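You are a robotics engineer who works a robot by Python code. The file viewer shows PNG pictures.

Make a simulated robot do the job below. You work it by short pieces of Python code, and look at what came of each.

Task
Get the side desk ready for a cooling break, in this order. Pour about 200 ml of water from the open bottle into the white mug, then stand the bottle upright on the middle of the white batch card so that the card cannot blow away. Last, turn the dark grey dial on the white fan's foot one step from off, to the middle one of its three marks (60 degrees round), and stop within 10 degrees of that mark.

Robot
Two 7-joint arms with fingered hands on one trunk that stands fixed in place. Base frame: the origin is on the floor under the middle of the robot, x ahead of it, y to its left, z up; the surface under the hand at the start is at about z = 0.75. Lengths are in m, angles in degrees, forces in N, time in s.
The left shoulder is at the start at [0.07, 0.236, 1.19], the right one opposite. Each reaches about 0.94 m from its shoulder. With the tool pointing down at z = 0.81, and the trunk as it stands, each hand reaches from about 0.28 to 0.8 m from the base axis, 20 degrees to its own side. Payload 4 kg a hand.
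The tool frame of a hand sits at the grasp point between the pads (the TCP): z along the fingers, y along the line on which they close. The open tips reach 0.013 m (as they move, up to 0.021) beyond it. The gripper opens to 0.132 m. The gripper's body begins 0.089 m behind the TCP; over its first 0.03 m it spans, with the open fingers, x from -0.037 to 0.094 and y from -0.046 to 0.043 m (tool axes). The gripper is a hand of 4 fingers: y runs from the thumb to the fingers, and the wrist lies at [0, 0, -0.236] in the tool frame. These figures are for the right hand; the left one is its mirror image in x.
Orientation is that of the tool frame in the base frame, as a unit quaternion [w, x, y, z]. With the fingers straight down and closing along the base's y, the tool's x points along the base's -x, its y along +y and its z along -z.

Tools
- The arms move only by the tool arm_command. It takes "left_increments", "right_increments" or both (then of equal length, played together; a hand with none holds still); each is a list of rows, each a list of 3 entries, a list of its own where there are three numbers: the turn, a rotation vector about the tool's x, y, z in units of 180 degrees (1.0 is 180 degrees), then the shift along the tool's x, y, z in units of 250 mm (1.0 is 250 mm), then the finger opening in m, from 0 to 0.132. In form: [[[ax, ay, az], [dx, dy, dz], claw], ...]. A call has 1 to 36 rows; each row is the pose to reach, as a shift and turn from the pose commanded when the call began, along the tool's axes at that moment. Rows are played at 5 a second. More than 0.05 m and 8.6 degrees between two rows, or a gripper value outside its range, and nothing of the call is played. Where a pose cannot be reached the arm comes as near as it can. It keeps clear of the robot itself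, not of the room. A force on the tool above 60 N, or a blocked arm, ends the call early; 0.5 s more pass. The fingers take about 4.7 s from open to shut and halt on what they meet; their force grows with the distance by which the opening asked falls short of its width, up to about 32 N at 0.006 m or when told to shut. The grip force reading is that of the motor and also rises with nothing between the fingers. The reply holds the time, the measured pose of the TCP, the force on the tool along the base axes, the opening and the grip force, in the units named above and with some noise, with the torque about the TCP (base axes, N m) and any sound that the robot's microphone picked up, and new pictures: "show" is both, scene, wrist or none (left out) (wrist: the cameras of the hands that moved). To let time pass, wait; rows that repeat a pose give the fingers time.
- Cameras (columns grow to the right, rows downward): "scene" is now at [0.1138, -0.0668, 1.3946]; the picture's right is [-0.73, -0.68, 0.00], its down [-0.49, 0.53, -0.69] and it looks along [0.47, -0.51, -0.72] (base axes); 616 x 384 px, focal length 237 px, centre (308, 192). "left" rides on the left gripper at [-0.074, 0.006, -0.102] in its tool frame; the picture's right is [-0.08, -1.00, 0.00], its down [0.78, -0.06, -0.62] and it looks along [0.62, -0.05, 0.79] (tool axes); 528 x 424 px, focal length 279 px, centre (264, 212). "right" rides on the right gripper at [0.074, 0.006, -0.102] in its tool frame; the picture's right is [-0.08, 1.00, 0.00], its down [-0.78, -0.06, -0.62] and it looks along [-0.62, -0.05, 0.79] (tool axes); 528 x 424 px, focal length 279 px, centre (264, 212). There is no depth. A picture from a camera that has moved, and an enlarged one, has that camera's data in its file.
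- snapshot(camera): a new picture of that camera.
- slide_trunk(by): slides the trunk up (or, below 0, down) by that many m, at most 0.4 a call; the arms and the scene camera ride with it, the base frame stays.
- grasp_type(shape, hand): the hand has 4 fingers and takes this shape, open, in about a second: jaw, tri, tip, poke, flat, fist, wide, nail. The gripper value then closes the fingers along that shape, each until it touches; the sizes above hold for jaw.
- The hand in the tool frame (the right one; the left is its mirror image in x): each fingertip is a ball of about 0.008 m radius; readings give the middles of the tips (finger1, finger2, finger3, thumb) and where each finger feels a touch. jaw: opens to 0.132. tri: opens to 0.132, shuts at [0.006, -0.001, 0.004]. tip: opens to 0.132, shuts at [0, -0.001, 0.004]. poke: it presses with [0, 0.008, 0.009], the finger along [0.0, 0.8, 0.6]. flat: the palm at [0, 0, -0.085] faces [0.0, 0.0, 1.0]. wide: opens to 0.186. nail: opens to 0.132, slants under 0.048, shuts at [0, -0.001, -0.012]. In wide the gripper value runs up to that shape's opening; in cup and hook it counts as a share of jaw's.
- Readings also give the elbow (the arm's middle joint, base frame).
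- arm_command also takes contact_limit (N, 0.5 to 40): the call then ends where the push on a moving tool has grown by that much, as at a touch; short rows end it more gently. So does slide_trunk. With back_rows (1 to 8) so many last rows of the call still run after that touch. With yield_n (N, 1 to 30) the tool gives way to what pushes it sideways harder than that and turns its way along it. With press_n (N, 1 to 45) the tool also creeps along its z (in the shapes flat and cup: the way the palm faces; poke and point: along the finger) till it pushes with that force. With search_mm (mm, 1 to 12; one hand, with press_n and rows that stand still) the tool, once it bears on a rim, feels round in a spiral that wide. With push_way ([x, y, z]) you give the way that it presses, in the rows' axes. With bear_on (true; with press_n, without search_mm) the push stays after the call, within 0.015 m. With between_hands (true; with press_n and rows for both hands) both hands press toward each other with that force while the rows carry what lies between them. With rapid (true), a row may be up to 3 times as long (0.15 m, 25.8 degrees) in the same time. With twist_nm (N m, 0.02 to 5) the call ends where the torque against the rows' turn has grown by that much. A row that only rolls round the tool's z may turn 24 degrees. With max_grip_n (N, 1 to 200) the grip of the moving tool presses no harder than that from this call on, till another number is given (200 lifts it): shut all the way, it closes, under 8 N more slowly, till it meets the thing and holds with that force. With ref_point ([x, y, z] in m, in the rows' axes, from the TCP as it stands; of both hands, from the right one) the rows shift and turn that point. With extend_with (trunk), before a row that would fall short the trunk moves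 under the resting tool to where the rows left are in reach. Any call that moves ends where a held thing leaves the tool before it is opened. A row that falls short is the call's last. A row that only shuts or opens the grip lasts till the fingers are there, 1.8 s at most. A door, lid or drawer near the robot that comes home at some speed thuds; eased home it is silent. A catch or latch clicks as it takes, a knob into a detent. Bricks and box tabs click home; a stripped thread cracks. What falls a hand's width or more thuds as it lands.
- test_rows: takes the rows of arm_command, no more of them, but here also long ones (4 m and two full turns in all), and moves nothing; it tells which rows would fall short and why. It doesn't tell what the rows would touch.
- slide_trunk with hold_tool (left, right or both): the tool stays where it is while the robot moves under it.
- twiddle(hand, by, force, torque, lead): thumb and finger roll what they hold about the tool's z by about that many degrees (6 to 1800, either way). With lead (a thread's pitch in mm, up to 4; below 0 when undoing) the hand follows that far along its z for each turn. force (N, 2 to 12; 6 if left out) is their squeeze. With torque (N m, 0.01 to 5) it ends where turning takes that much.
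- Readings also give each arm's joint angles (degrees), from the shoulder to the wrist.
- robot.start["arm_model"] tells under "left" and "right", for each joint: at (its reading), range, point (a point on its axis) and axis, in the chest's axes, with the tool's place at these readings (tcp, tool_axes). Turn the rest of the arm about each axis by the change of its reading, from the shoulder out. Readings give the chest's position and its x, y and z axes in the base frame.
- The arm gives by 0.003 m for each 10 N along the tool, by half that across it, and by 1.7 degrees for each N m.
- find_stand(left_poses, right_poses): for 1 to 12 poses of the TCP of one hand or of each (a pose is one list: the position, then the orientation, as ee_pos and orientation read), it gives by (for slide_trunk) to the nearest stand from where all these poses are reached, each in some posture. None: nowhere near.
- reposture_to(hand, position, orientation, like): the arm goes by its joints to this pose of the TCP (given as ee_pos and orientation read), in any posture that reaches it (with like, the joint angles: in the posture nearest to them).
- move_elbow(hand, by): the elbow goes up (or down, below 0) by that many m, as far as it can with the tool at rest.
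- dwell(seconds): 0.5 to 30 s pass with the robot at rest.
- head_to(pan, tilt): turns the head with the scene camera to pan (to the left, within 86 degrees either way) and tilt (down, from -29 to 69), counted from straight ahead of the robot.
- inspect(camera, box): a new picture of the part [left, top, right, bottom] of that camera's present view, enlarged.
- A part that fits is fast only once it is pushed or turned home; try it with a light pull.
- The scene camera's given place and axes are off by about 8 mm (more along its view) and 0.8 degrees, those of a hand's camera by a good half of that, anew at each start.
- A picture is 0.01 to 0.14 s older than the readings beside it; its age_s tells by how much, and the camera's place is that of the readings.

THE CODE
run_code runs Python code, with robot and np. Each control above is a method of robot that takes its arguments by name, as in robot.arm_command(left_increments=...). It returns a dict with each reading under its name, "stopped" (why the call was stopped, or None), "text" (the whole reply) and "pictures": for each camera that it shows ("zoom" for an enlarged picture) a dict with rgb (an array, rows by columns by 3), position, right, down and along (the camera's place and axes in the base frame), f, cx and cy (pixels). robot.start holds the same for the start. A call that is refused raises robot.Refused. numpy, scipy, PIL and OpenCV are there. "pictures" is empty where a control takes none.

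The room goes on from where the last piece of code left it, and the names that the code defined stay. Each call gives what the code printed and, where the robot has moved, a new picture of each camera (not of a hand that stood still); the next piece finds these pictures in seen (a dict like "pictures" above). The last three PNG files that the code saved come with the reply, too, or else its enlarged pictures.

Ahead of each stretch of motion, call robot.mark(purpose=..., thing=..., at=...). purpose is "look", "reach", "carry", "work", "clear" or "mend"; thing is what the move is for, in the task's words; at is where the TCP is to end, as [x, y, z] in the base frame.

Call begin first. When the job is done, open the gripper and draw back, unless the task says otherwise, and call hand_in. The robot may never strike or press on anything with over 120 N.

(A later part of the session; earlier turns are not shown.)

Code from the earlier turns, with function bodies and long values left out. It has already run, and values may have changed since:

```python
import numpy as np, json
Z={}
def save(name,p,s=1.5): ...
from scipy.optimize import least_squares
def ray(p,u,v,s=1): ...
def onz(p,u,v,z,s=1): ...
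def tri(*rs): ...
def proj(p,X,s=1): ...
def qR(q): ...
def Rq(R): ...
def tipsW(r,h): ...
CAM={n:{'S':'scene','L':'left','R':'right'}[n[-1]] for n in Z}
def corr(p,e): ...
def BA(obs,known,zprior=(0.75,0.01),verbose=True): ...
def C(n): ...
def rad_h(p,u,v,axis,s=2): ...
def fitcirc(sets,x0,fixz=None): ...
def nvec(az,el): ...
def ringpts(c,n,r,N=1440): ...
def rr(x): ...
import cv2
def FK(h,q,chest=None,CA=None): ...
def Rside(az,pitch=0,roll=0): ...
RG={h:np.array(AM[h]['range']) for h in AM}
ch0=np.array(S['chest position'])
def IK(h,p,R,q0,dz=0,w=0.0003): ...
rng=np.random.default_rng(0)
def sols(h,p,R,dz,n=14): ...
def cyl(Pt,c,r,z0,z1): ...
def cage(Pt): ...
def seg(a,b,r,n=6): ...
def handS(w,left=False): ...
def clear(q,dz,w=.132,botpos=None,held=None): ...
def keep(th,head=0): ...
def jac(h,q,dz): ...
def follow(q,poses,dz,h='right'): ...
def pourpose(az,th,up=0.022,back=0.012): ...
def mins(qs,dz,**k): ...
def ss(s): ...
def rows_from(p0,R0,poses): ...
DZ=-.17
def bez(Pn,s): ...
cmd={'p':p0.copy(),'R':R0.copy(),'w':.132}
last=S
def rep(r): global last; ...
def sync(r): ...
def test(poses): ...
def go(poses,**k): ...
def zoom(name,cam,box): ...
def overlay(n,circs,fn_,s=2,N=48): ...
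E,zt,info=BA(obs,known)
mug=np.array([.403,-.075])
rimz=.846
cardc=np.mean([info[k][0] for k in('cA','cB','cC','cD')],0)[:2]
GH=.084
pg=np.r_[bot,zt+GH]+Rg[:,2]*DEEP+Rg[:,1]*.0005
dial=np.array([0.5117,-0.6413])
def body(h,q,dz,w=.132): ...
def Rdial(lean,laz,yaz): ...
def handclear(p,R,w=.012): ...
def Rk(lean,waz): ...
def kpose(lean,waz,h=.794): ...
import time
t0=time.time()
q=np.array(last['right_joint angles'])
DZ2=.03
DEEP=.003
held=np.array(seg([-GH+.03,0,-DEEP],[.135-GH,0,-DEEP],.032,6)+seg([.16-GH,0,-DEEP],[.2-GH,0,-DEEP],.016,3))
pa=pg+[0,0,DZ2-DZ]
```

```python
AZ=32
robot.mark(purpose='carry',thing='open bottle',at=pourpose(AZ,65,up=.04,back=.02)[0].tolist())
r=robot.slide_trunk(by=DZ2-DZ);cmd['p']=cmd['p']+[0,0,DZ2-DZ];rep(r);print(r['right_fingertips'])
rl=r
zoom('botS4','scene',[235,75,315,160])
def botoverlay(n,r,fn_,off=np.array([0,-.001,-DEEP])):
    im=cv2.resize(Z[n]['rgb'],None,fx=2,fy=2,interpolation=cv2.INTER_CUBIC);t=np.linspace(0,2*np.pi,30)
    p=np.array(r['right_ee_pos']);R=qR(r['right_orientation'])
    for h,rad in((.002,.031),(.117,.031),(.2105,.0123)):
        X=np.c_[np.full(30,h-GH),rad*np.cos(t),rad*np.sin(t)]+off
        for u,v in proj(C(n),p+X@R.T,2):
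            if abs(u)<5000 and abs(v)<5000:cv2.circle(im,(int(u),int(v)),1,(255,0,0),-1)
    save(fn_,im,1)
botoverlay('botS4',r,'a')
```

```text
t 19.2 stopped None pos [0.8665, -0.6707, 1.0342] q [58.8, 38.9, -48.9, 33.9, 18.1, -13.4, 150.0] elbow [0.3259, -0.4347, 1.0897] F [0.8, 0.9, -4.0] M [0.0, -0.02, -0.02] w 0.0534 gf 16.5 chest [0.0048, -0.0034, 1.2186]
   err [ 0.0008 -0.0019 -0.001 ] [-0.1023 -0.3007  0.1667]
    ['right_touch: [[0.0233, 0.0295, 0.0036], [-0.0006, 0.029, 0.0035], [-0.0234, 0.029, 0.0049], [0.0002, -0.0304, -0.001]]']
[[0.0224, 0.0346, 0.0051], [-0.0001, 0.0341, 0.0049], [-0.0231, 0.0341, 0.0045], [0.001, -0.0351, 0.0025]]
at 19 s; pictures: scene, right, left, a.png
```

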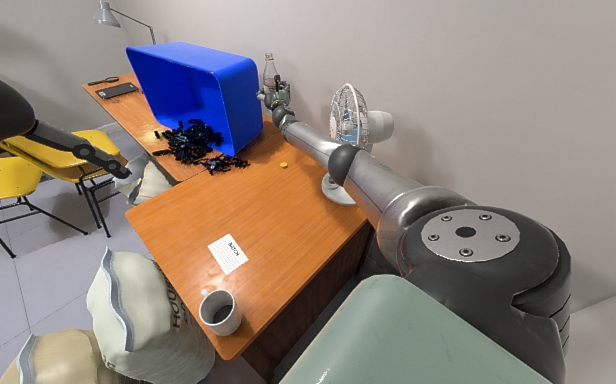

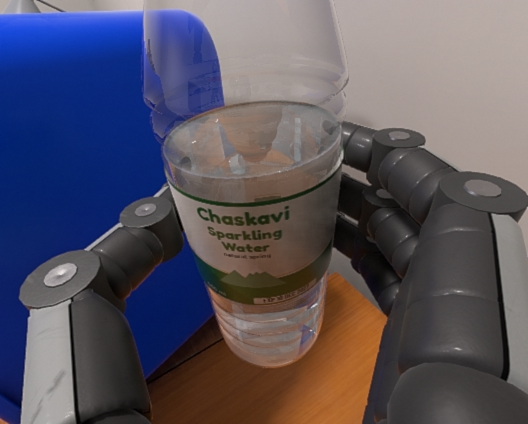

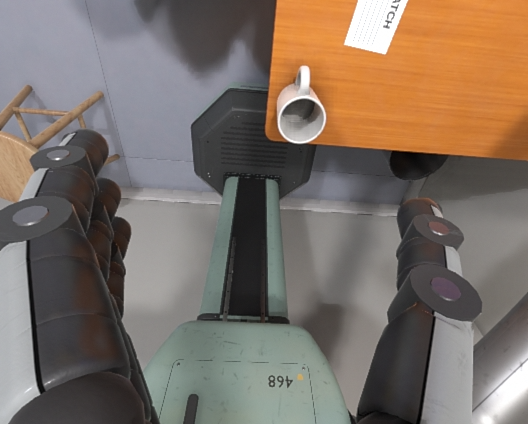

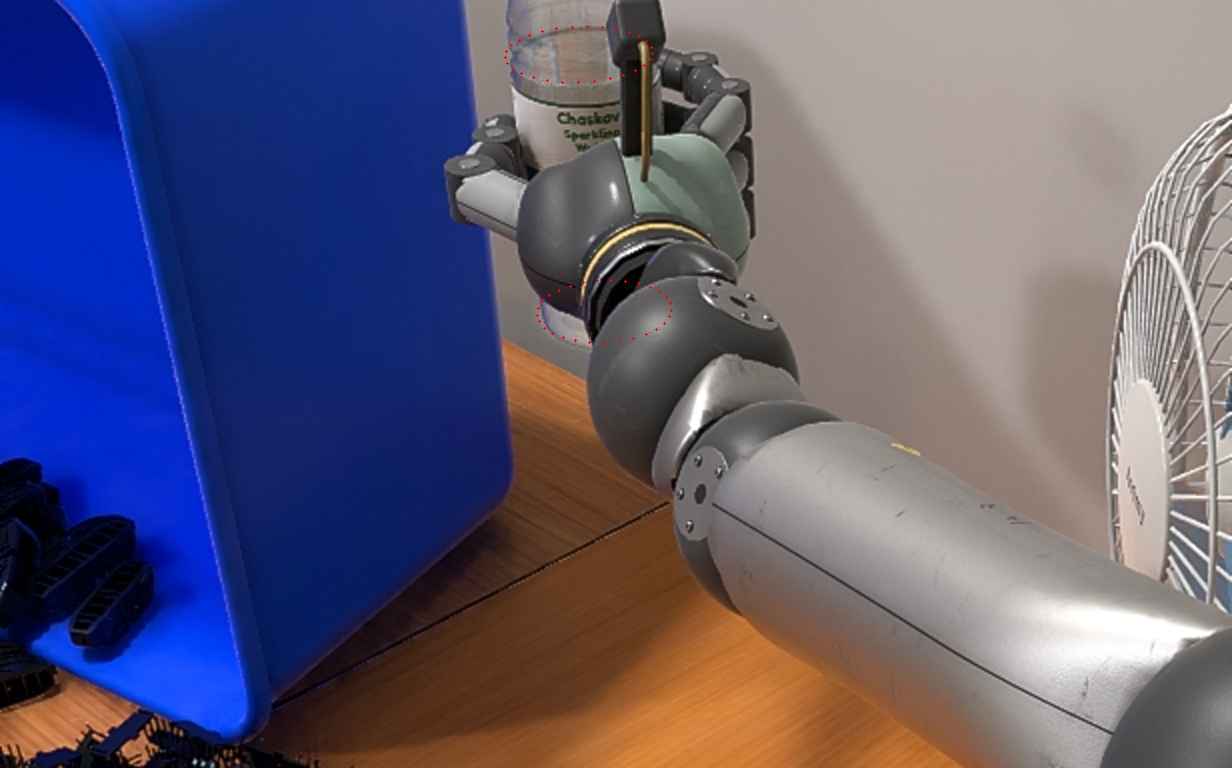

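```python
pa=cmd['p'].copy();pp,Rp=pourpose(AZ,65,up=.04,back=.018)
N=32;u=np.linspace(0,1,N+1)[1:];sv=ss(u)
poses=[(bez([pa,[.83,-.42,1.02],[.62,-.27,.90],pp],s),Rside(-32+(AZ+32)*s,0,-65*ss(np.clip((uu-.45)/.55,0,1))),.05) for s,uu in zip(sv,u)]
o=follow(np.array(last['right_joint angles']),poses,DZ2);m=mins([qq for qq,e in o],DZ2,w=.055,held=held);t_=test(poses);print(m,t_)
if t_.startswith('every') and m['fan']>.035:
    r=go(poses)
    zoom('pS','scene',[170,225,310,345]);botoverlay('pS',r,'a')
    zoom('pL','left',[260,10,420,160]);botoverlay('pL',r,'b')
    x=robot.snapshot(camera='left');print(x.keys())
```

```text
{'fan': 0.049, 'foot': 0.207, 'desk': 0.037, 'mug': 0.023, 'left': 0.227} every row is in reach
t 26.4 stopped None pos [0.4786, -0.191, 0.8445] q [11.8, 63.9, -79.0, 112.1, 48.7, 9.9, 69.2] elbow [0.1136, -0.5318, 1.0476] F [-0.7, -0.4, -3.2] M [0.05, 0.01, -0.01] w 0.0532 gf 15.7 chest [0.0047, -0.0025, 1.22]
   err [ 0.0001 -0.0008  0.0011] [0.0004 0.0762 0.417 ]
    ['right_touch: [[0.0234, 0.0274, 0.0038], [0.0, 0.028, 0.0038], [-0.0232, 0.0279, 0.0042], [0.0001, -0.0319, -0.0016]]', "right joints allow a turn about the tool's z of: [100.0, -240.0]"]
dict_keys(['stopped', 'text', 'taken', 'pictures'])
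at 26 s; pictures: scene, right, a.png, b.png
```

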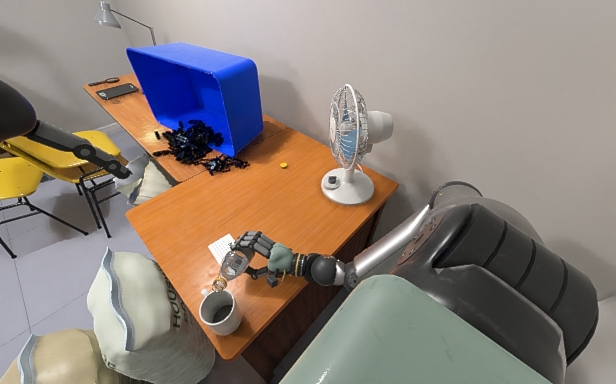

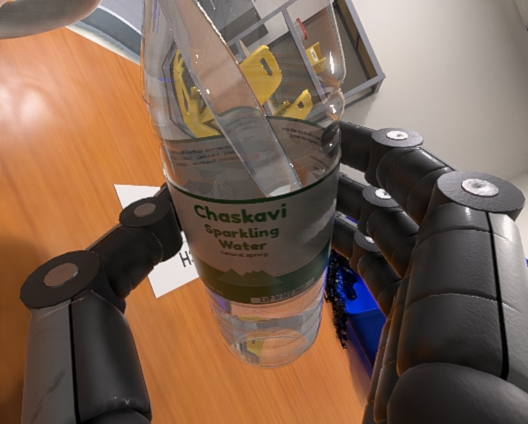

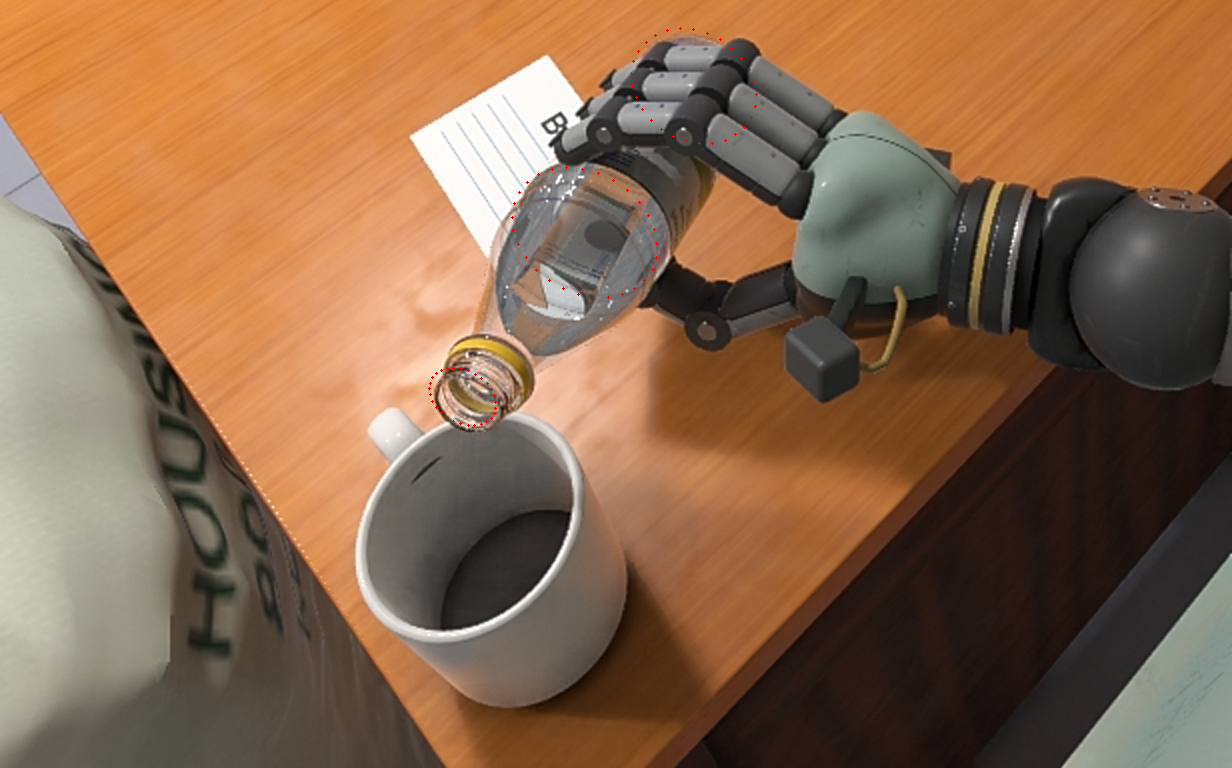

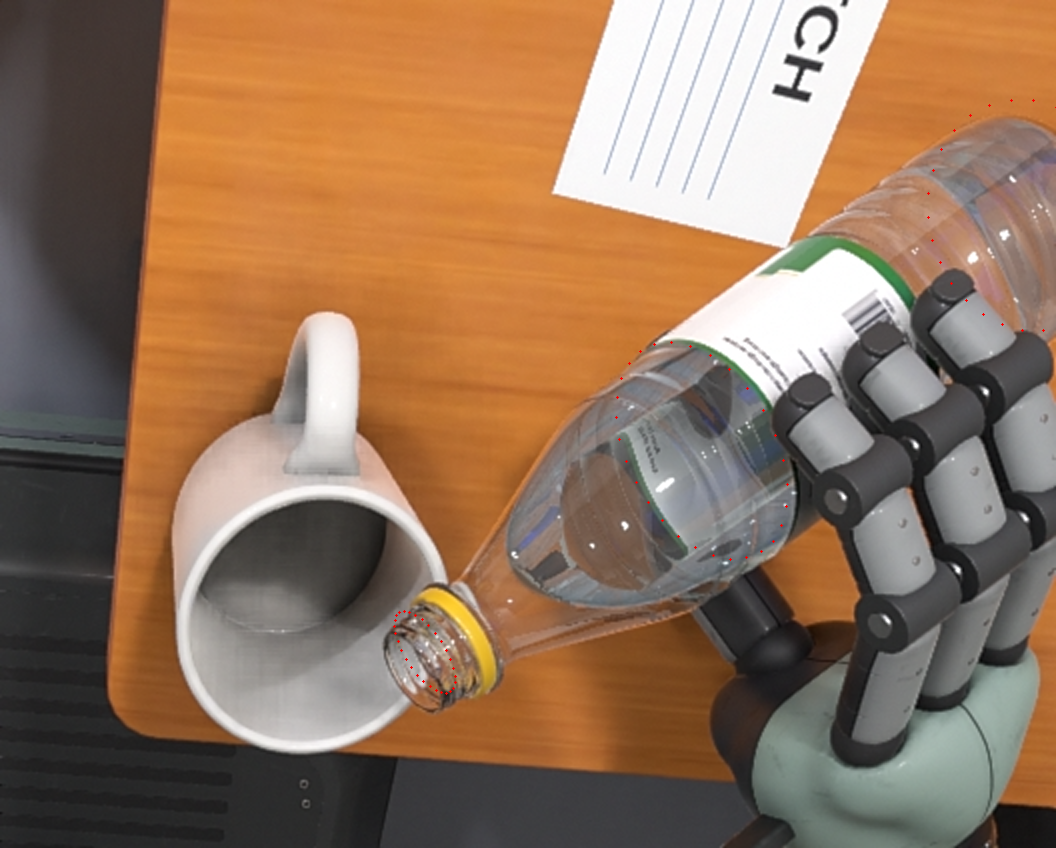

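```python
m_=tri(ray(C('pS'),468,400,2),ray(C('pL'),417,669,2));print('mouth',m_)
rim_=fitcirc([(C('pS'),[(370,555),(440,630),(572,490),(530,422),(400,478),(530,590)],2),(C('pL'),[(190,630),(320,500),(305,740),(230,535),(400,528),(380,712)],2)],[.4,-.07,.84,.04]);print('rim',rim_)
Rn=qR(last['right_orientation']);print('mouth in tool',Rn.T@(m_[0]-last['right_ee_pos']),'rel mug',m_[0]-rim_[0][:3])
robot.mark(purpose='work',thing='pour water from the open bottle into the white mug',at=pourpose(AZ,89)[0].tolist())
ths=[65.7,67.2,69.2,71.2,73,74.6,76,77.2,78.2,79,79.7,80.3,80.9,81.5,82]
poses=[pourpose(AZ,th,up=np.interp(th,[65,78],[.04,.02]),back=np.interp(th,[65,78],[.018,.013]))+(.05,) for th in ths]
r=go(poses)
def look():
    save('a',zoom('wS','scene',[190,270,255,340]),2);save('b',zoom('wL','left',[270,80,360,152]),2)
look()
```

```text
mouth (array([ 0.4115, -0.0949,  0.8998]), [0.0011, 0.0011])
rim (array([ 0.4022, -0.0746,  0.8455,  0.0357]), np.float64(0.0027052896925845032))
mouth in tool [ 0.1294 -0.0002 -0.0058] rel mug [ 0.0094 -0.0204  0.0543]
t 29.6 stopped None pos [0.4809, -0.1918, 0.8606] q [13.0, 65.8, -79.4, 114.8, 48.5, 8.5, 52.4] elbow [0.1105, -0.5396, 1.056] F [-0.4, -0.3, -3.1] M [0.03, -0.02, -0.02] w 0.053 gf 15.4 chest [0.0047, -0.0025, 1.2201]
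   err [0.0012 0.0003 0.0003] [-0.0659  0.1873  0.387 ]
    ['right_touch: [[0.0226, 0.0281, 0.0042], [-0.0002, 0.0279, 0.0061], [-0.0226, 0.028, 0.0042], [0.0, -0.0327, -0.0007]]', "right joints allow a turn about the tool's z of: [120.0, -220.0]"]
at 31 s; pictures: scene, right, a.png, b.png
```

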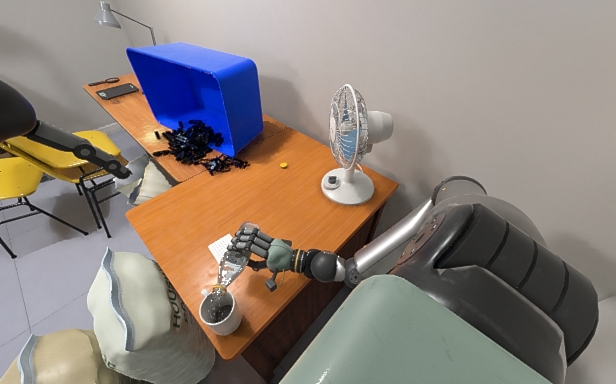

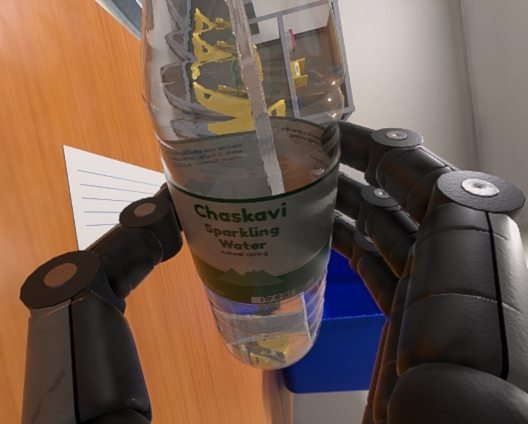

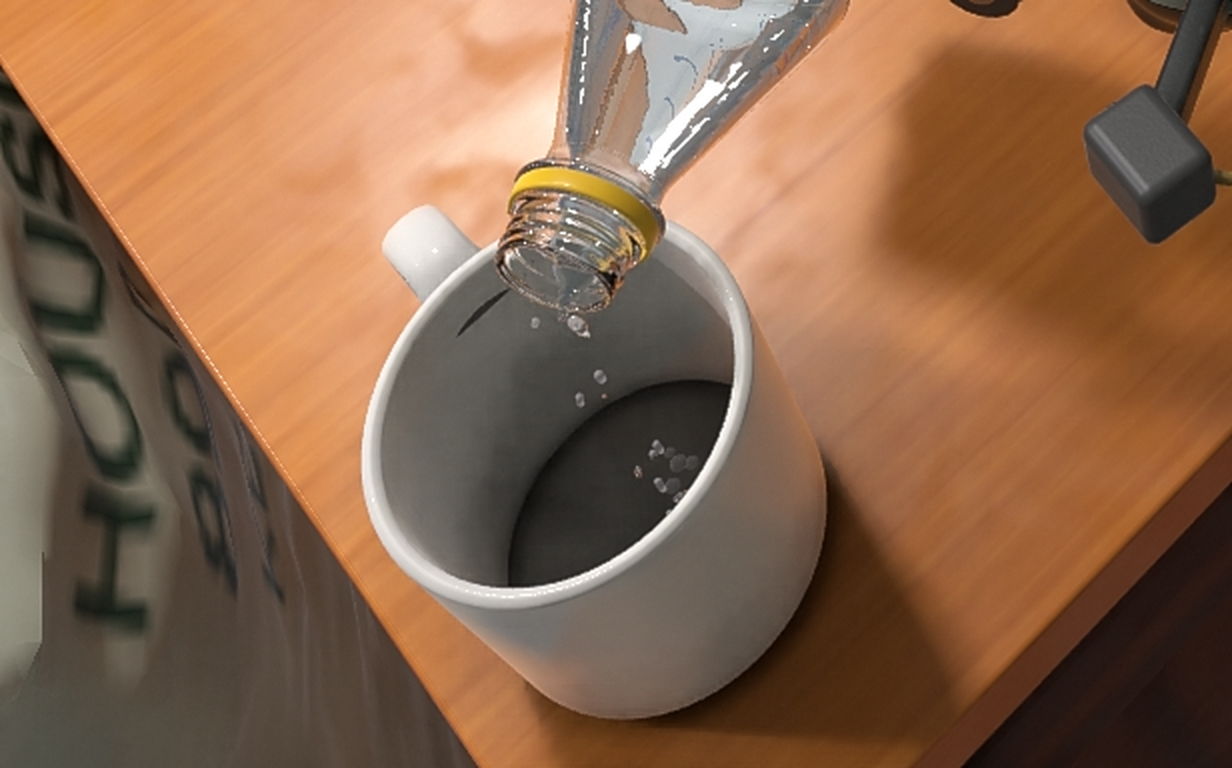

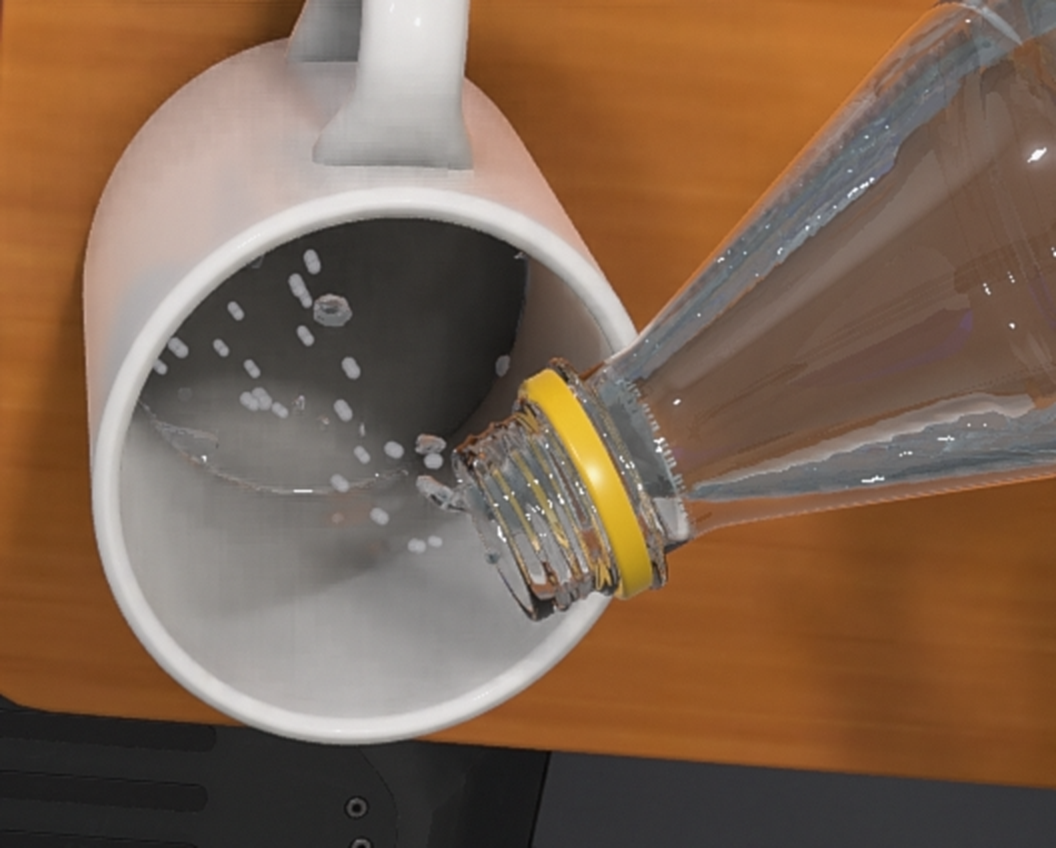

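```python
def pp_(th): return pourpose(AZ,th,up=.02,back=.015)+(.05,)
r=go([pp_(th) for th in np.linspace(82,88,21)[1:]])
look()
```

```text
t 39.3 stopped None pos [0.4804, -0.1937, 0.8734] q [13.6, 67.5, -79.2, 117.0, 48.1, 7.5, 46.3] elbow [0.113, -0.5455, 1.0658] F [-0.3, 0.1, -2.4] M [-0.01, 0.02, -0.04] w 0.053 gf 15.5 chest [0.0046, -0.0025, 1.2201]
   err [-0.0003 -0.     -0.0002] [-0.2264  0.2332  0.2587]
    ['right_touch: [[0.0232, 0.0281, 0.0036], [-0.0006, 0.0279, 0.0047], [-0.0233, 0.0284, 0.0038], [-0.0002, -0.0324, -0.0005]]', "right joints allow a turn about the tool's z of: [130.0, -220.0]"]
at 41 s; pictures: scene, right, a.png, b.png
```

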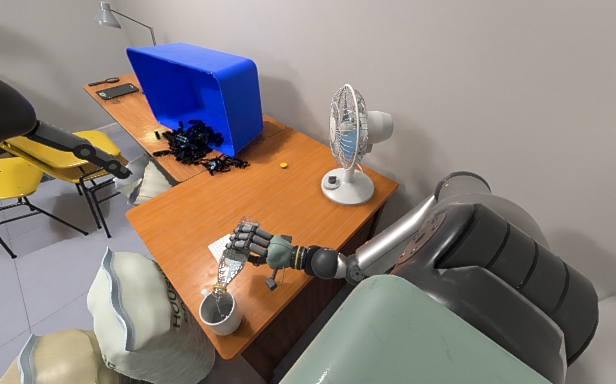

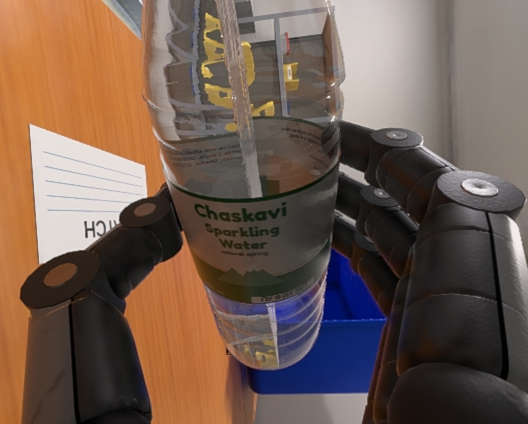

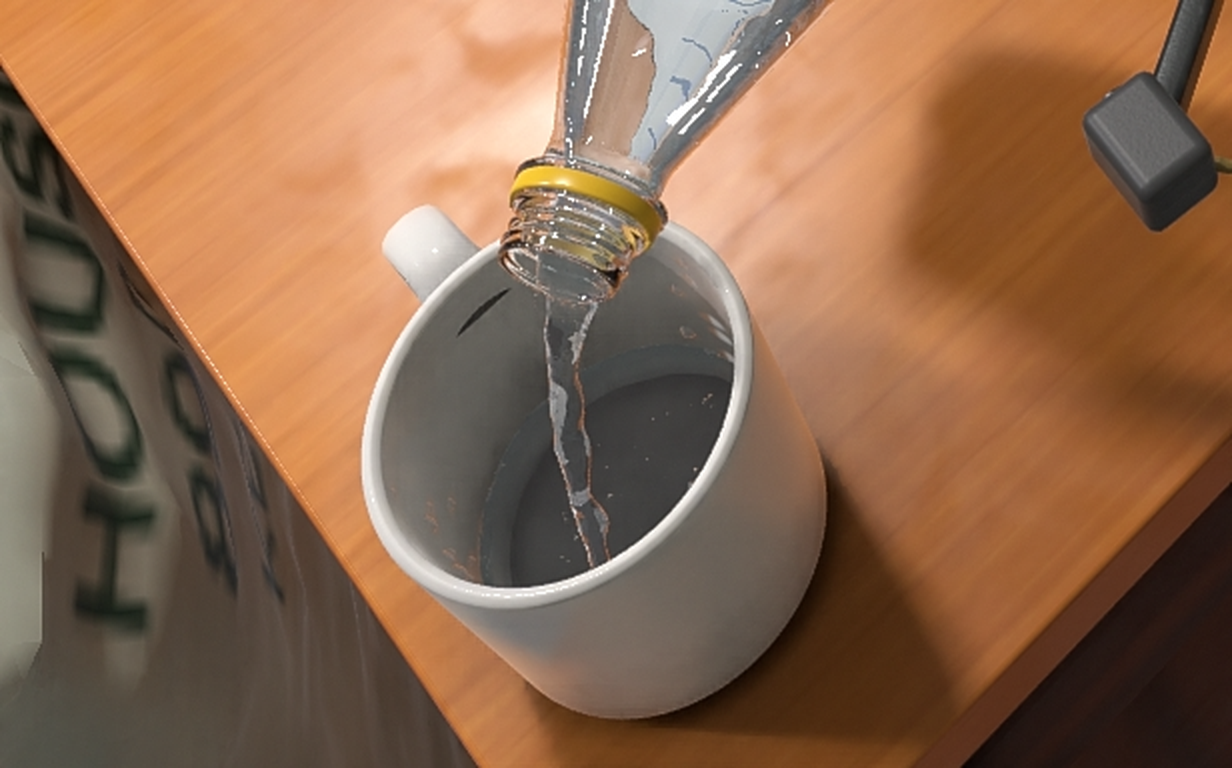

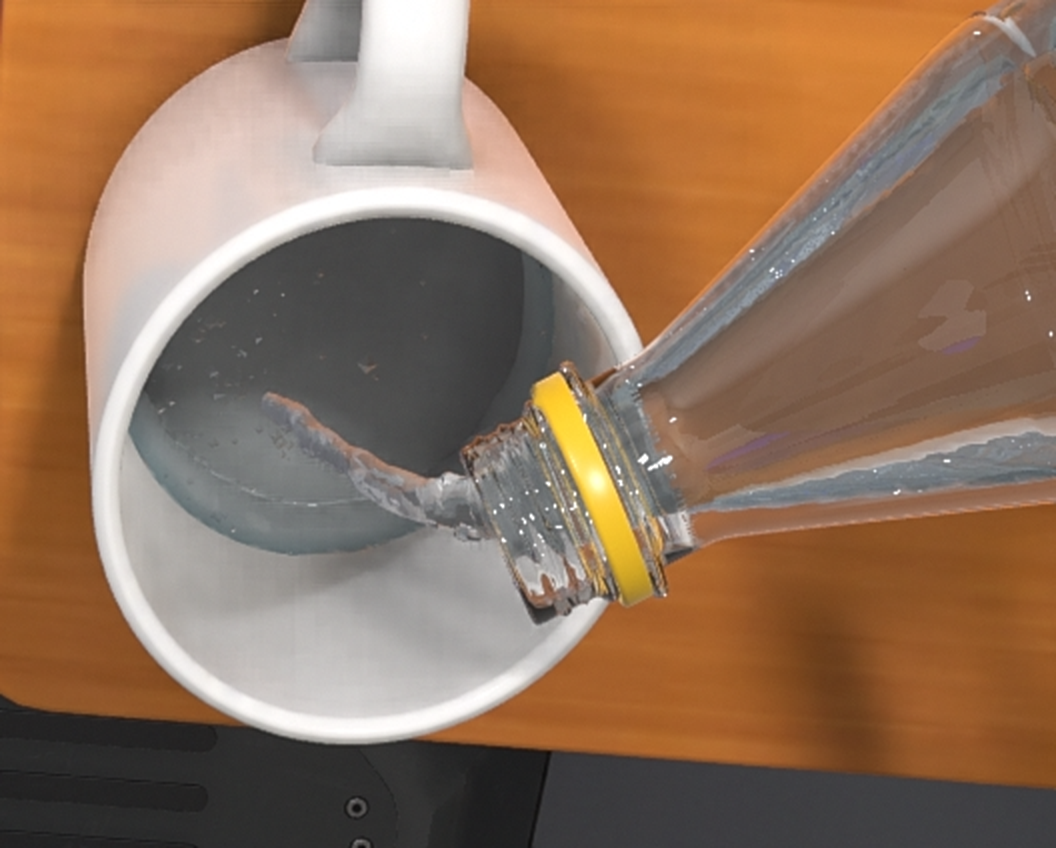

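```python
FL=.7591;RF=.0337;RT=.036
def rin(z): return RF+(RT-RF)*(z-FL)/(rimz-FL)
def vol(z): r=rin(z);return np.pi*(z-FL)*(RF*RF+RF*r+r*r)/3*1e6
def cen(n,pts,z,r):
    p=C(n);return least_squares(lambda x:[np.linalg.norm(onz(p,u,v,z,2)[:2]-x)-r for u,v in pts],mug).x
cS=cen('wS',[(381,460),(505,587),(734,360),(420,335),(640,530),(700,265)],rimz,RT);cS0=cen('wS',[(510,560),(545,462),(620,395),(720,381)],FL,RF)
cL=cen('wL',[(118,505),(350,726),(395,217),(180,328),(560,290),(520,665),(190,660)],rimz,RT);cL0=cen('wL',[(300,492),(205,459),(526,290),(380,479)],FL,RF)
print(cS,cS0,cL,cL0)
def level(n,pts):
    p=C(n);c=(cS+cS0)/2 if CAM[n]=='scene' else (cL+cL0)/2;o=[]
    for u,v in pts:
        zz=np.linspace(.845,.75,951);a,d=ray(p,u,v,2);X=a+np.outer((zz-a[2])/d[2],d)
        f=np.linalg.norm(X[:,:2]-c,axis=1)-rin(zz);o.append(round(vol(zz[np.argmax(f>0)])))
    return o
print('before',level('wL',[(310,554),(200,520),(150,469),(400,537)]),level('wS',[(481,530),(505,450),(620,352),(680,344)]))
def autolevel():
    im=Z['wL']['rgb'].astype(float);o=[]
    for u in(130,145,160,175):
        col=im[250:358,u-2:u+3].mean(1);g_=col[:,0];d=g_[2:]-g_[:-2];v=np.argmax(d)+251.5;o+=level('wL',[(2*u+1,2*v)])
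    return o
print(autolevel());look();print(autolevel())
```

```text
[ 0.4032 -0.0753] [ 0.403  -0.0754] [ 0.4007 -0.073 ] [ 0.4013 -0.0735]
before [93, 98, 98, 91] [76, 78, 76, 74]
[98, 97, 91, 95]
[120, 125, 125, 125]
at 46 s; pictures: a.png, b.png
```

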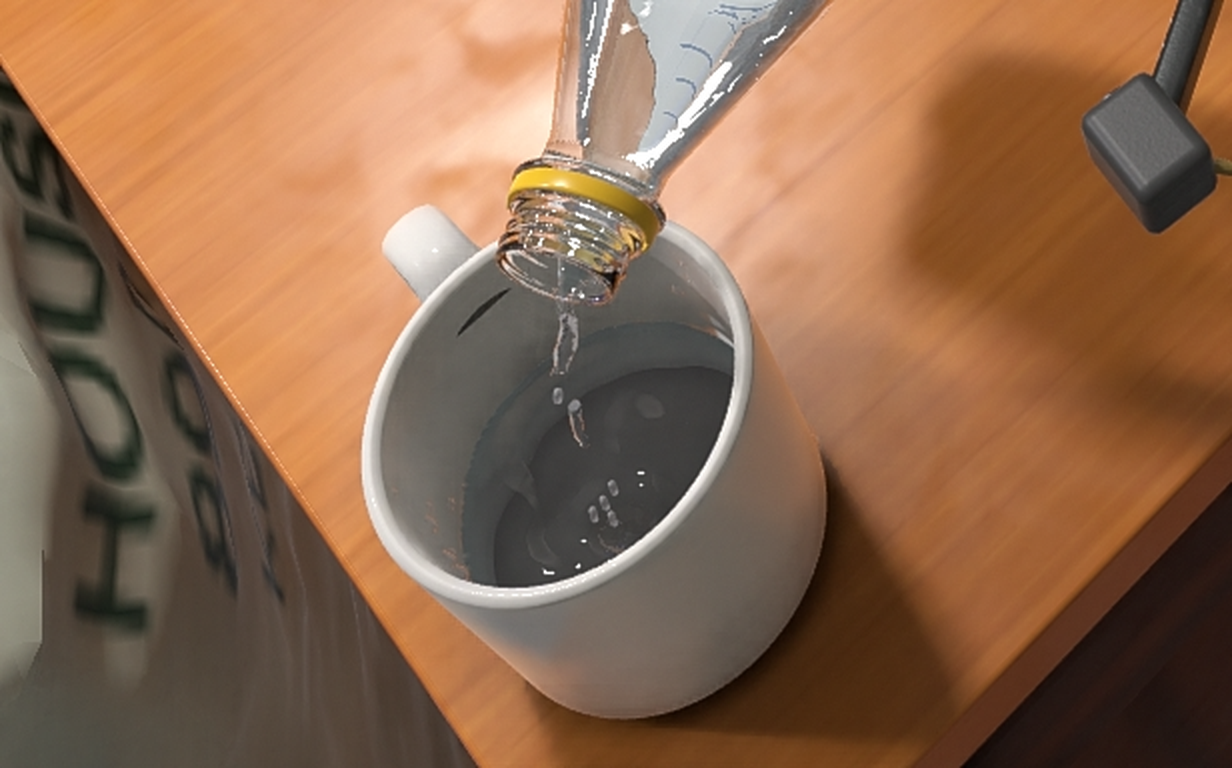

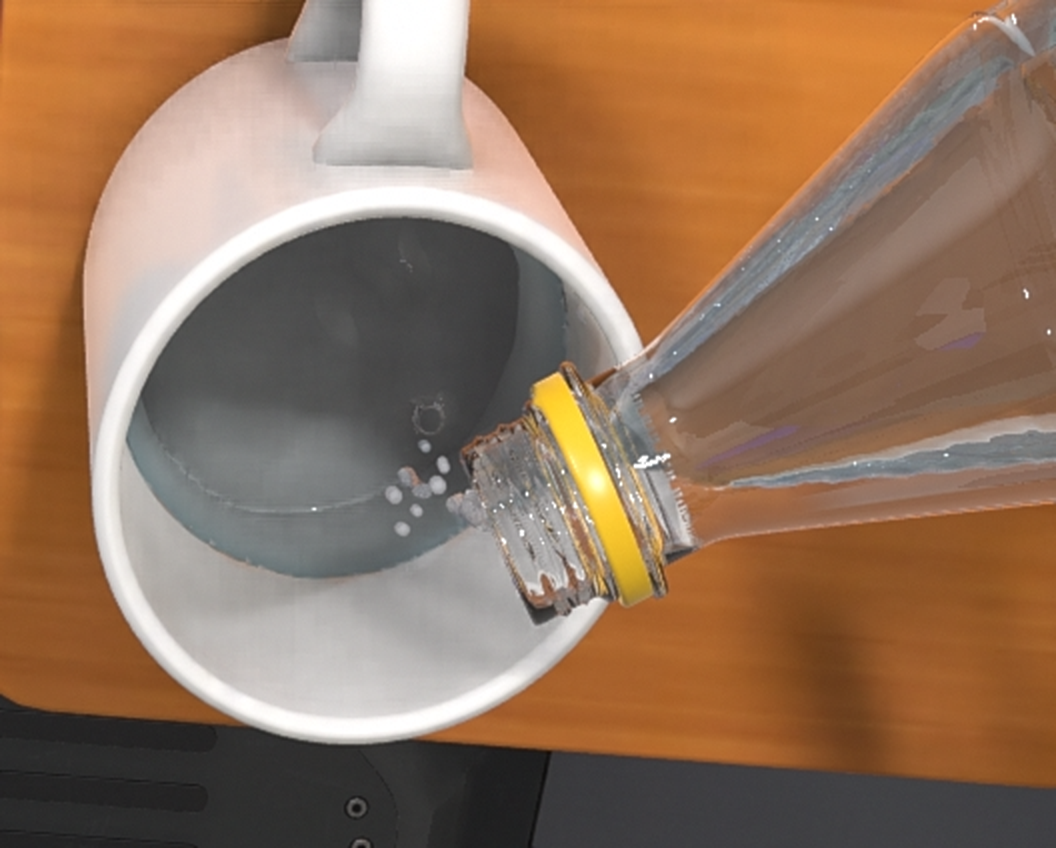

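```python
r=go([pp_(th) for th in np.linspace(88,91.9,9)[1:]])
prev=None
for i in range(20):
    zoom('wL','left',[270,80,360,152]);a=autolevel();v=float(np.median(a));print(a)
    rate=0 if prev is None else max(0,v-prev);prev=v
    if v+1.8*min(rate,10)>=198:break
r=go([pourpose(AZ,th,up=np.interp(th,[76,90],[.028,.02]),back=.015)+(.05,) for th in(90.5,88,85,82,79.5,78)])
look();print(autolevel())
```

```text
t 51.7 stopped None pos [0.4804, -0.1928, 0.8825] q [13.9, 68.6, -79.1, 119.0, 47.7, 6.4, 42.0] elbow [0.111, -0.5486, 1.0716] F [-0.1, 0.3, -1.0] M [0.03, 0.01, -0.02] w 0.053 gf 14.9 chest [0.0045, -0.0025, 1.2201]
   err [0.0001 0.0002 0.0003] [0.0775 0.1596 0.3735]
    ['right_touch: [[0.0231, 0.0277, 0.004], [0.0, 0.0271, 0.0045], [-0.0232, 0.0281, 0.0043], [0.0001, -0.0317, -0.0006]]', "right joints allow a turn about the tool's z of: [130.0, -210.0]"]
[156, 158, 157, 156]
[160, 161, 163, 161]
[166, 171, 33, 171]
[175, 176, 174, 175]
[175, 179, 180, 179]
[181, 179, 183, 184]
[187, 188, 189, 187]
[190, 188, 189, 190]
[184, 188, 189, 190]
[190, 194, 195, 192]
t 56.7 stopped None pos [0.4814, -0.1941, 0.8576] q [14.1, 66.2, -80.6, 114.8, 48.7, 8.2, 56.5] elbow [0.1139, -0.5383, 1.0566] F [0.6, -0.5, -0.6] M [0.01, 0.02, -0.03] w 0.053 gf 14.8 chest [0.0026, -0.0024, 1.2191]
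   err [ 0.001  -0.0009 -0.0007] [0.2834 0.1699 0.2091]
    ['right_touch: [[0.0232, 0.0276, 0.0035], [-0.0001, 0.0282, 0.0053], [-0.023, 0.0286, 0.0039], [-0.0001, -0.0304, -0.0012]]', "right joints allow a turn about the tool's z of: [120.0, -230.0]"]
[194, 194, 192, 196]
at 57 s; pictures: scene, right, a.png, b.png
```

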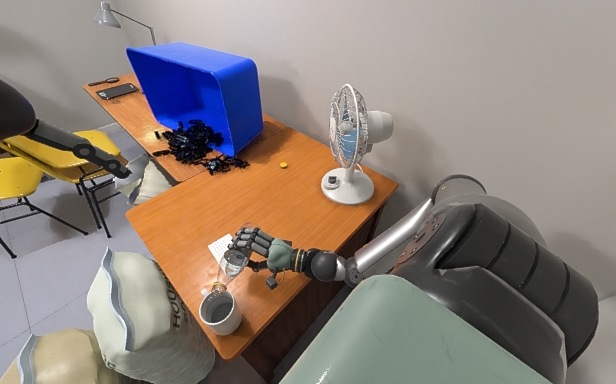

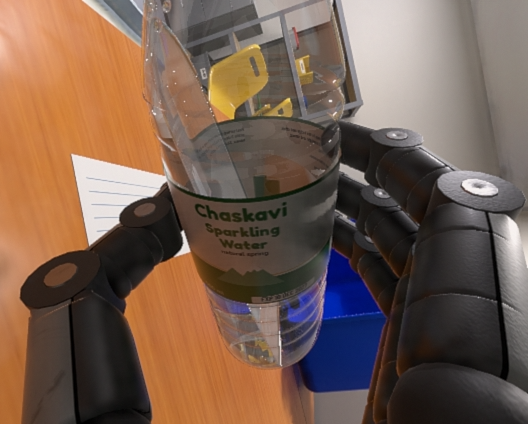

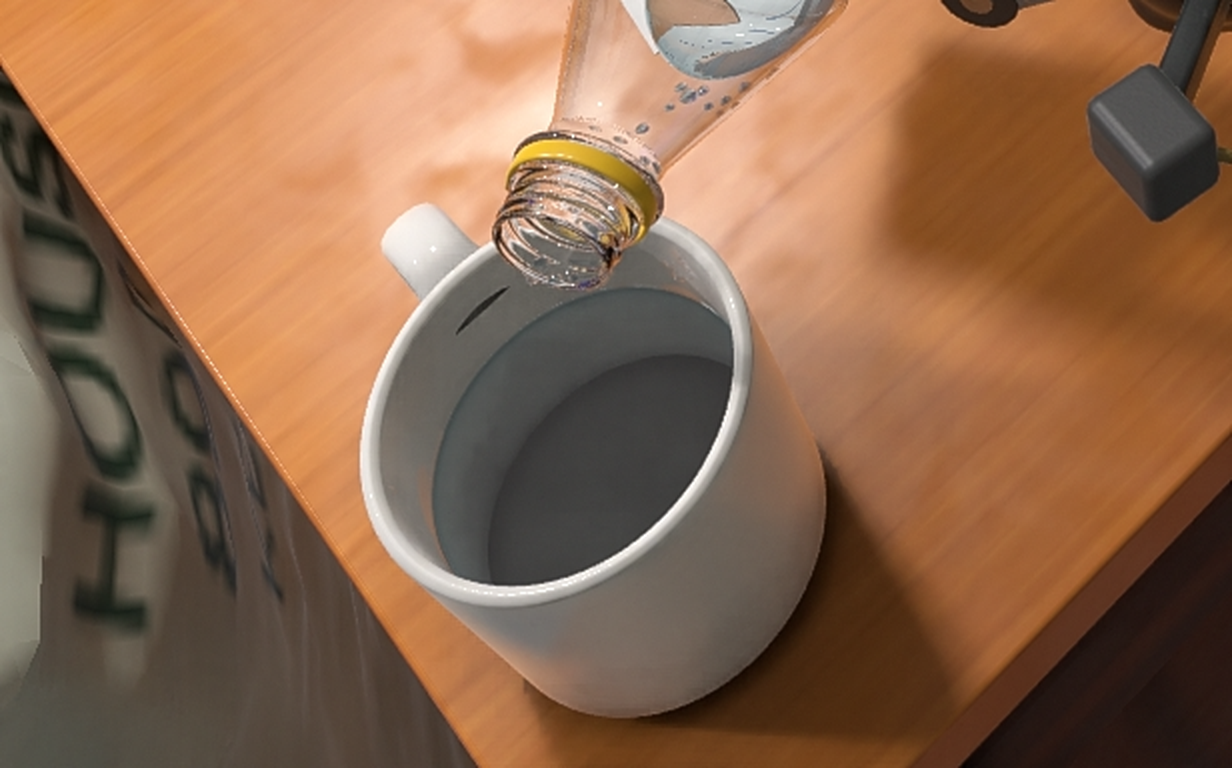

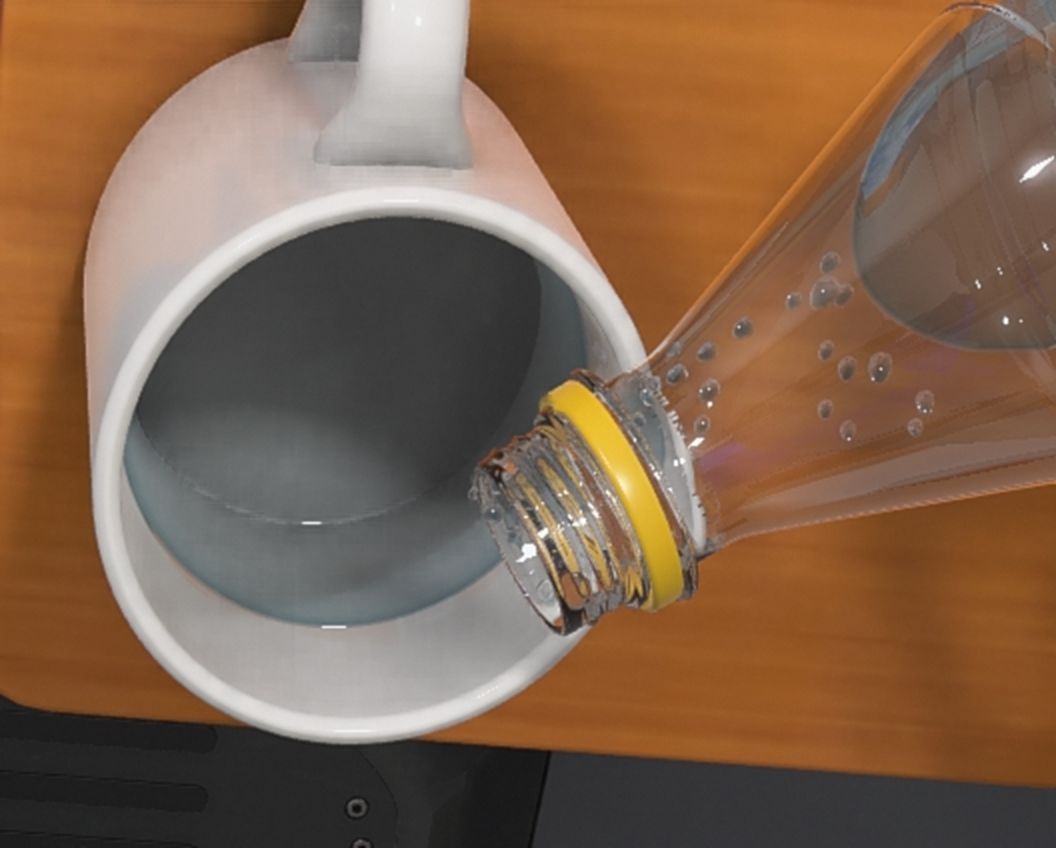

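```python
cS=cen('wS',[(379,458),(505,585),(733,358),(419,333),(639,528)],rimz,RT);cS0=cS+[-.0002,0]
print(level('wS',[(433,490),(462,395),(540,318),(640,288)]),level('wL',[(333,628),(200,585),(450,597)]))
Rc=Rside(22);pc_=np.r_[cardc,.8353]+Rc[:,2]*.0052+Rc[:,1]*.001
robot.mark(purpose='carry',thing='bottle onto the white batch card',at=pc_.tolist())
pa=cmd['p'].copy();pe=pc_+[0,0,.01];N=18;u=np.linspace(0,1,N+1)[1:]
poses=[(bez([pa,pa+[.03,-.012,.02],pe+[0,0,.03],pe],ss(uu)),Rside(AZ+(22-AZ)*ss(uu),0,-78*(1-ss(min(1,uu*1.1)))),.05) for uu in u]
o=follow(np.array(last['right_joint angles']),poses,DZ2);m=mins([qq for qq,e in o],DZ2,w=.055,held=held);t_=test(poses)
print(m,t_,min((p+R@[-GH,-.032,0])[2]-zt for p,R,w in poses))
r=go(poses)
zoom('cS','scene',[185,170,275,280]);overlay('cS',[(cardc,zt+.012,.031),(cardc,zt+.22,.0123)],'a')
zoom('cR','right',[100,200,430,424]);overlay('cR',[(cardc,zt+.012,.031)],'b')
print(proj(C('cS'),np.array([info[k][0] for k in('cA','cB','cC','cD')]),2),proj(C('cR'),np.array([info[k][0] for k in('cA','cB','cC','cD')]),2))
```

```text
[196, 198, 194, 192] [196, 197, 195]
{'fan': 0.196, 'foot': 0.273, 'desk': 0.008, 'mug': 0.019, 'left': 0.214} every row is in reach 0.010063725675274138
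t 60.4 stopped None pos [0.5714, -0.185, 0.8452] q [13.3, 53.0, -67.9, 105.5, 43.2, -1.2, 132.8] elbow [0.1342, -0.4976, 0.995] F [0.1, 0.5, -2.0] M [0.03, 0.0, 0.0] w 0.0527 gf 15.1 chest [0.0029, -0.0022, 1.2194]
   err [ 0.0005  0.0008 -0.0001] [0.175 0.    0.   ]
    ['right_touch: [[0.0233, 0.0279, 0.0039], [-0.0002, 0.0283, 0.0057], [-0.0232, 0.0286, 0.0039], [-0.0003, -0.0309, -0.0008]]', "right joints allow a turn about the tool's z of: [40.0, -310.0]"]
[[589.4785 732.4508]
 [747.3822 625.7306]
 [612.0221 442.0931]
 [462.0709 531.2215]] [[ 163.7155  761.9684]
 [ 572.7703 1065.4178]
 [ 823.1651  371.981 ]
 [ 528.7747  273.9155]]
at 60 s; pictures: scene, right, a.png, b.png
```

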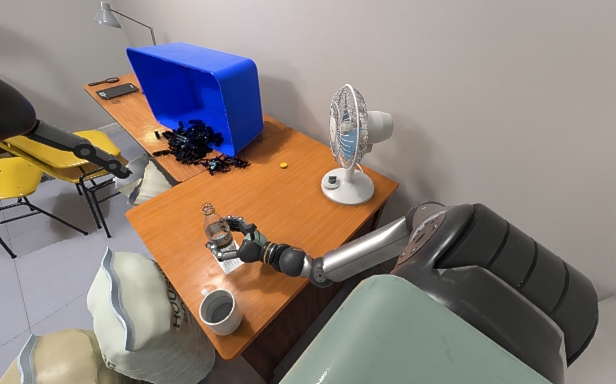

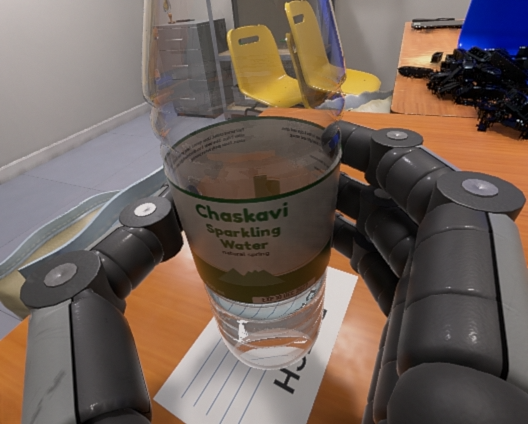

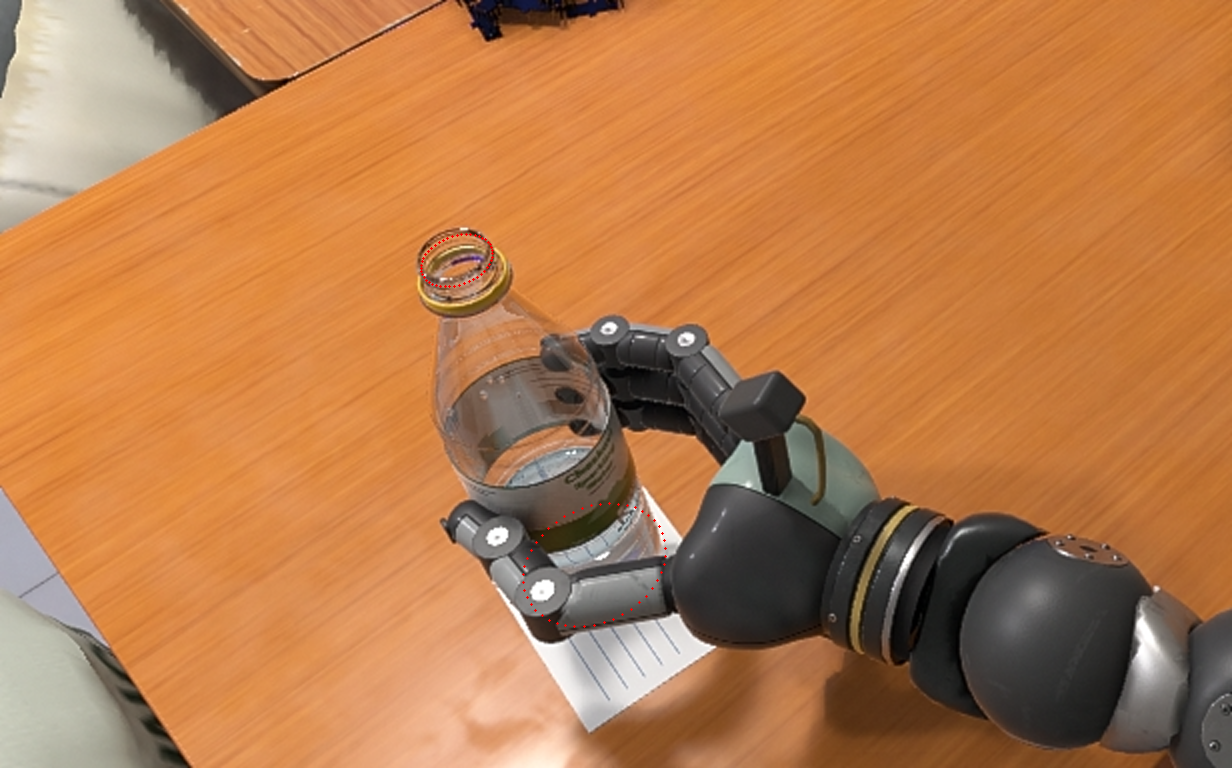

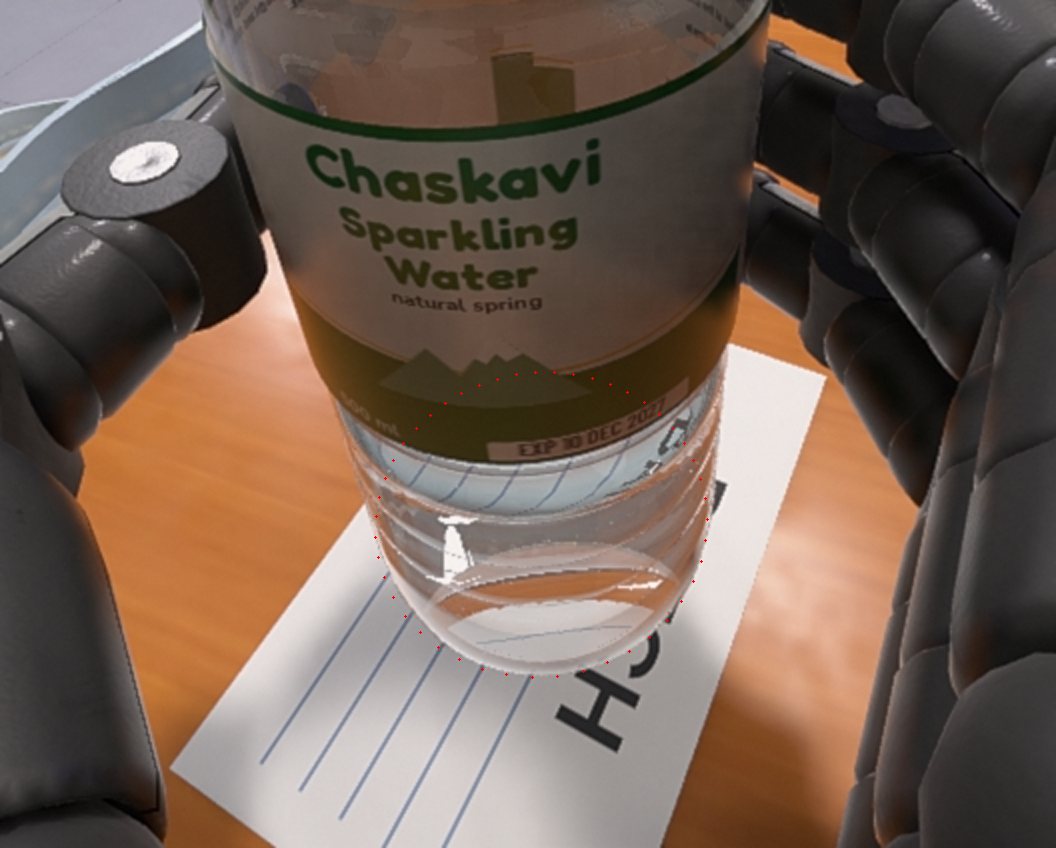

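```python
print('left in bottle: level',fitcirc([(C('cR'),[(385,480),(450,508),(520,517),(600,503),(670,468)],2)],[.565,-.187,.81,.03],fixz=.761+.052))
pa=cmd['p'].copy()
r=go([(pa-[0,0,d],Rc,.05) for d in(.003,.006,.008,.0092,.0102,.011,.0118,.0126,.0134)],contact_limit=3)
```

```text
left in bottle: level (array([ 0.5655, -0.188 ,  0.8039,  0.032 ]), np.float64(6.660593257418884e-05))
t 62.7 stopped stopped in row 9 (right hand): the force on the tool changed by as much as was asked; the commanded pose now lies on the row's line, as far along as the tool got pos [0.572, -0.1854, 0.835] q [12.9, 51.9, -67.8, 103.5, 43.3, 0.0, 133.0] elbow [0.1359, -0.493, 0.9922] F [-0.4, 0.6, 1.2] M [0.01, 0.01, -0.02] w 0.053 gf 14.5 chest [0.0026, -0.002, 1.2194]
   err [0.0011 0.0004 0.0031] [ 0.175  -0.1591  0.0309]
    ['right_touch: [[0.0229, 0.0282, 0.0042], [-0.0001, 0.029, 0.0051], [-0.0227, 0.0278, 0.0031], [0.0005, -0.0313, -0.0009]]', "right joints allow a turn about the tool's z of: [40.0, -320.0]", "stopped in row 9 (right hand): the force on the tool changed by as much as was asked; the commanded pose now lies on the row's line, as far along as the tool got"]
at 63 s; pictures: scene, right
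```

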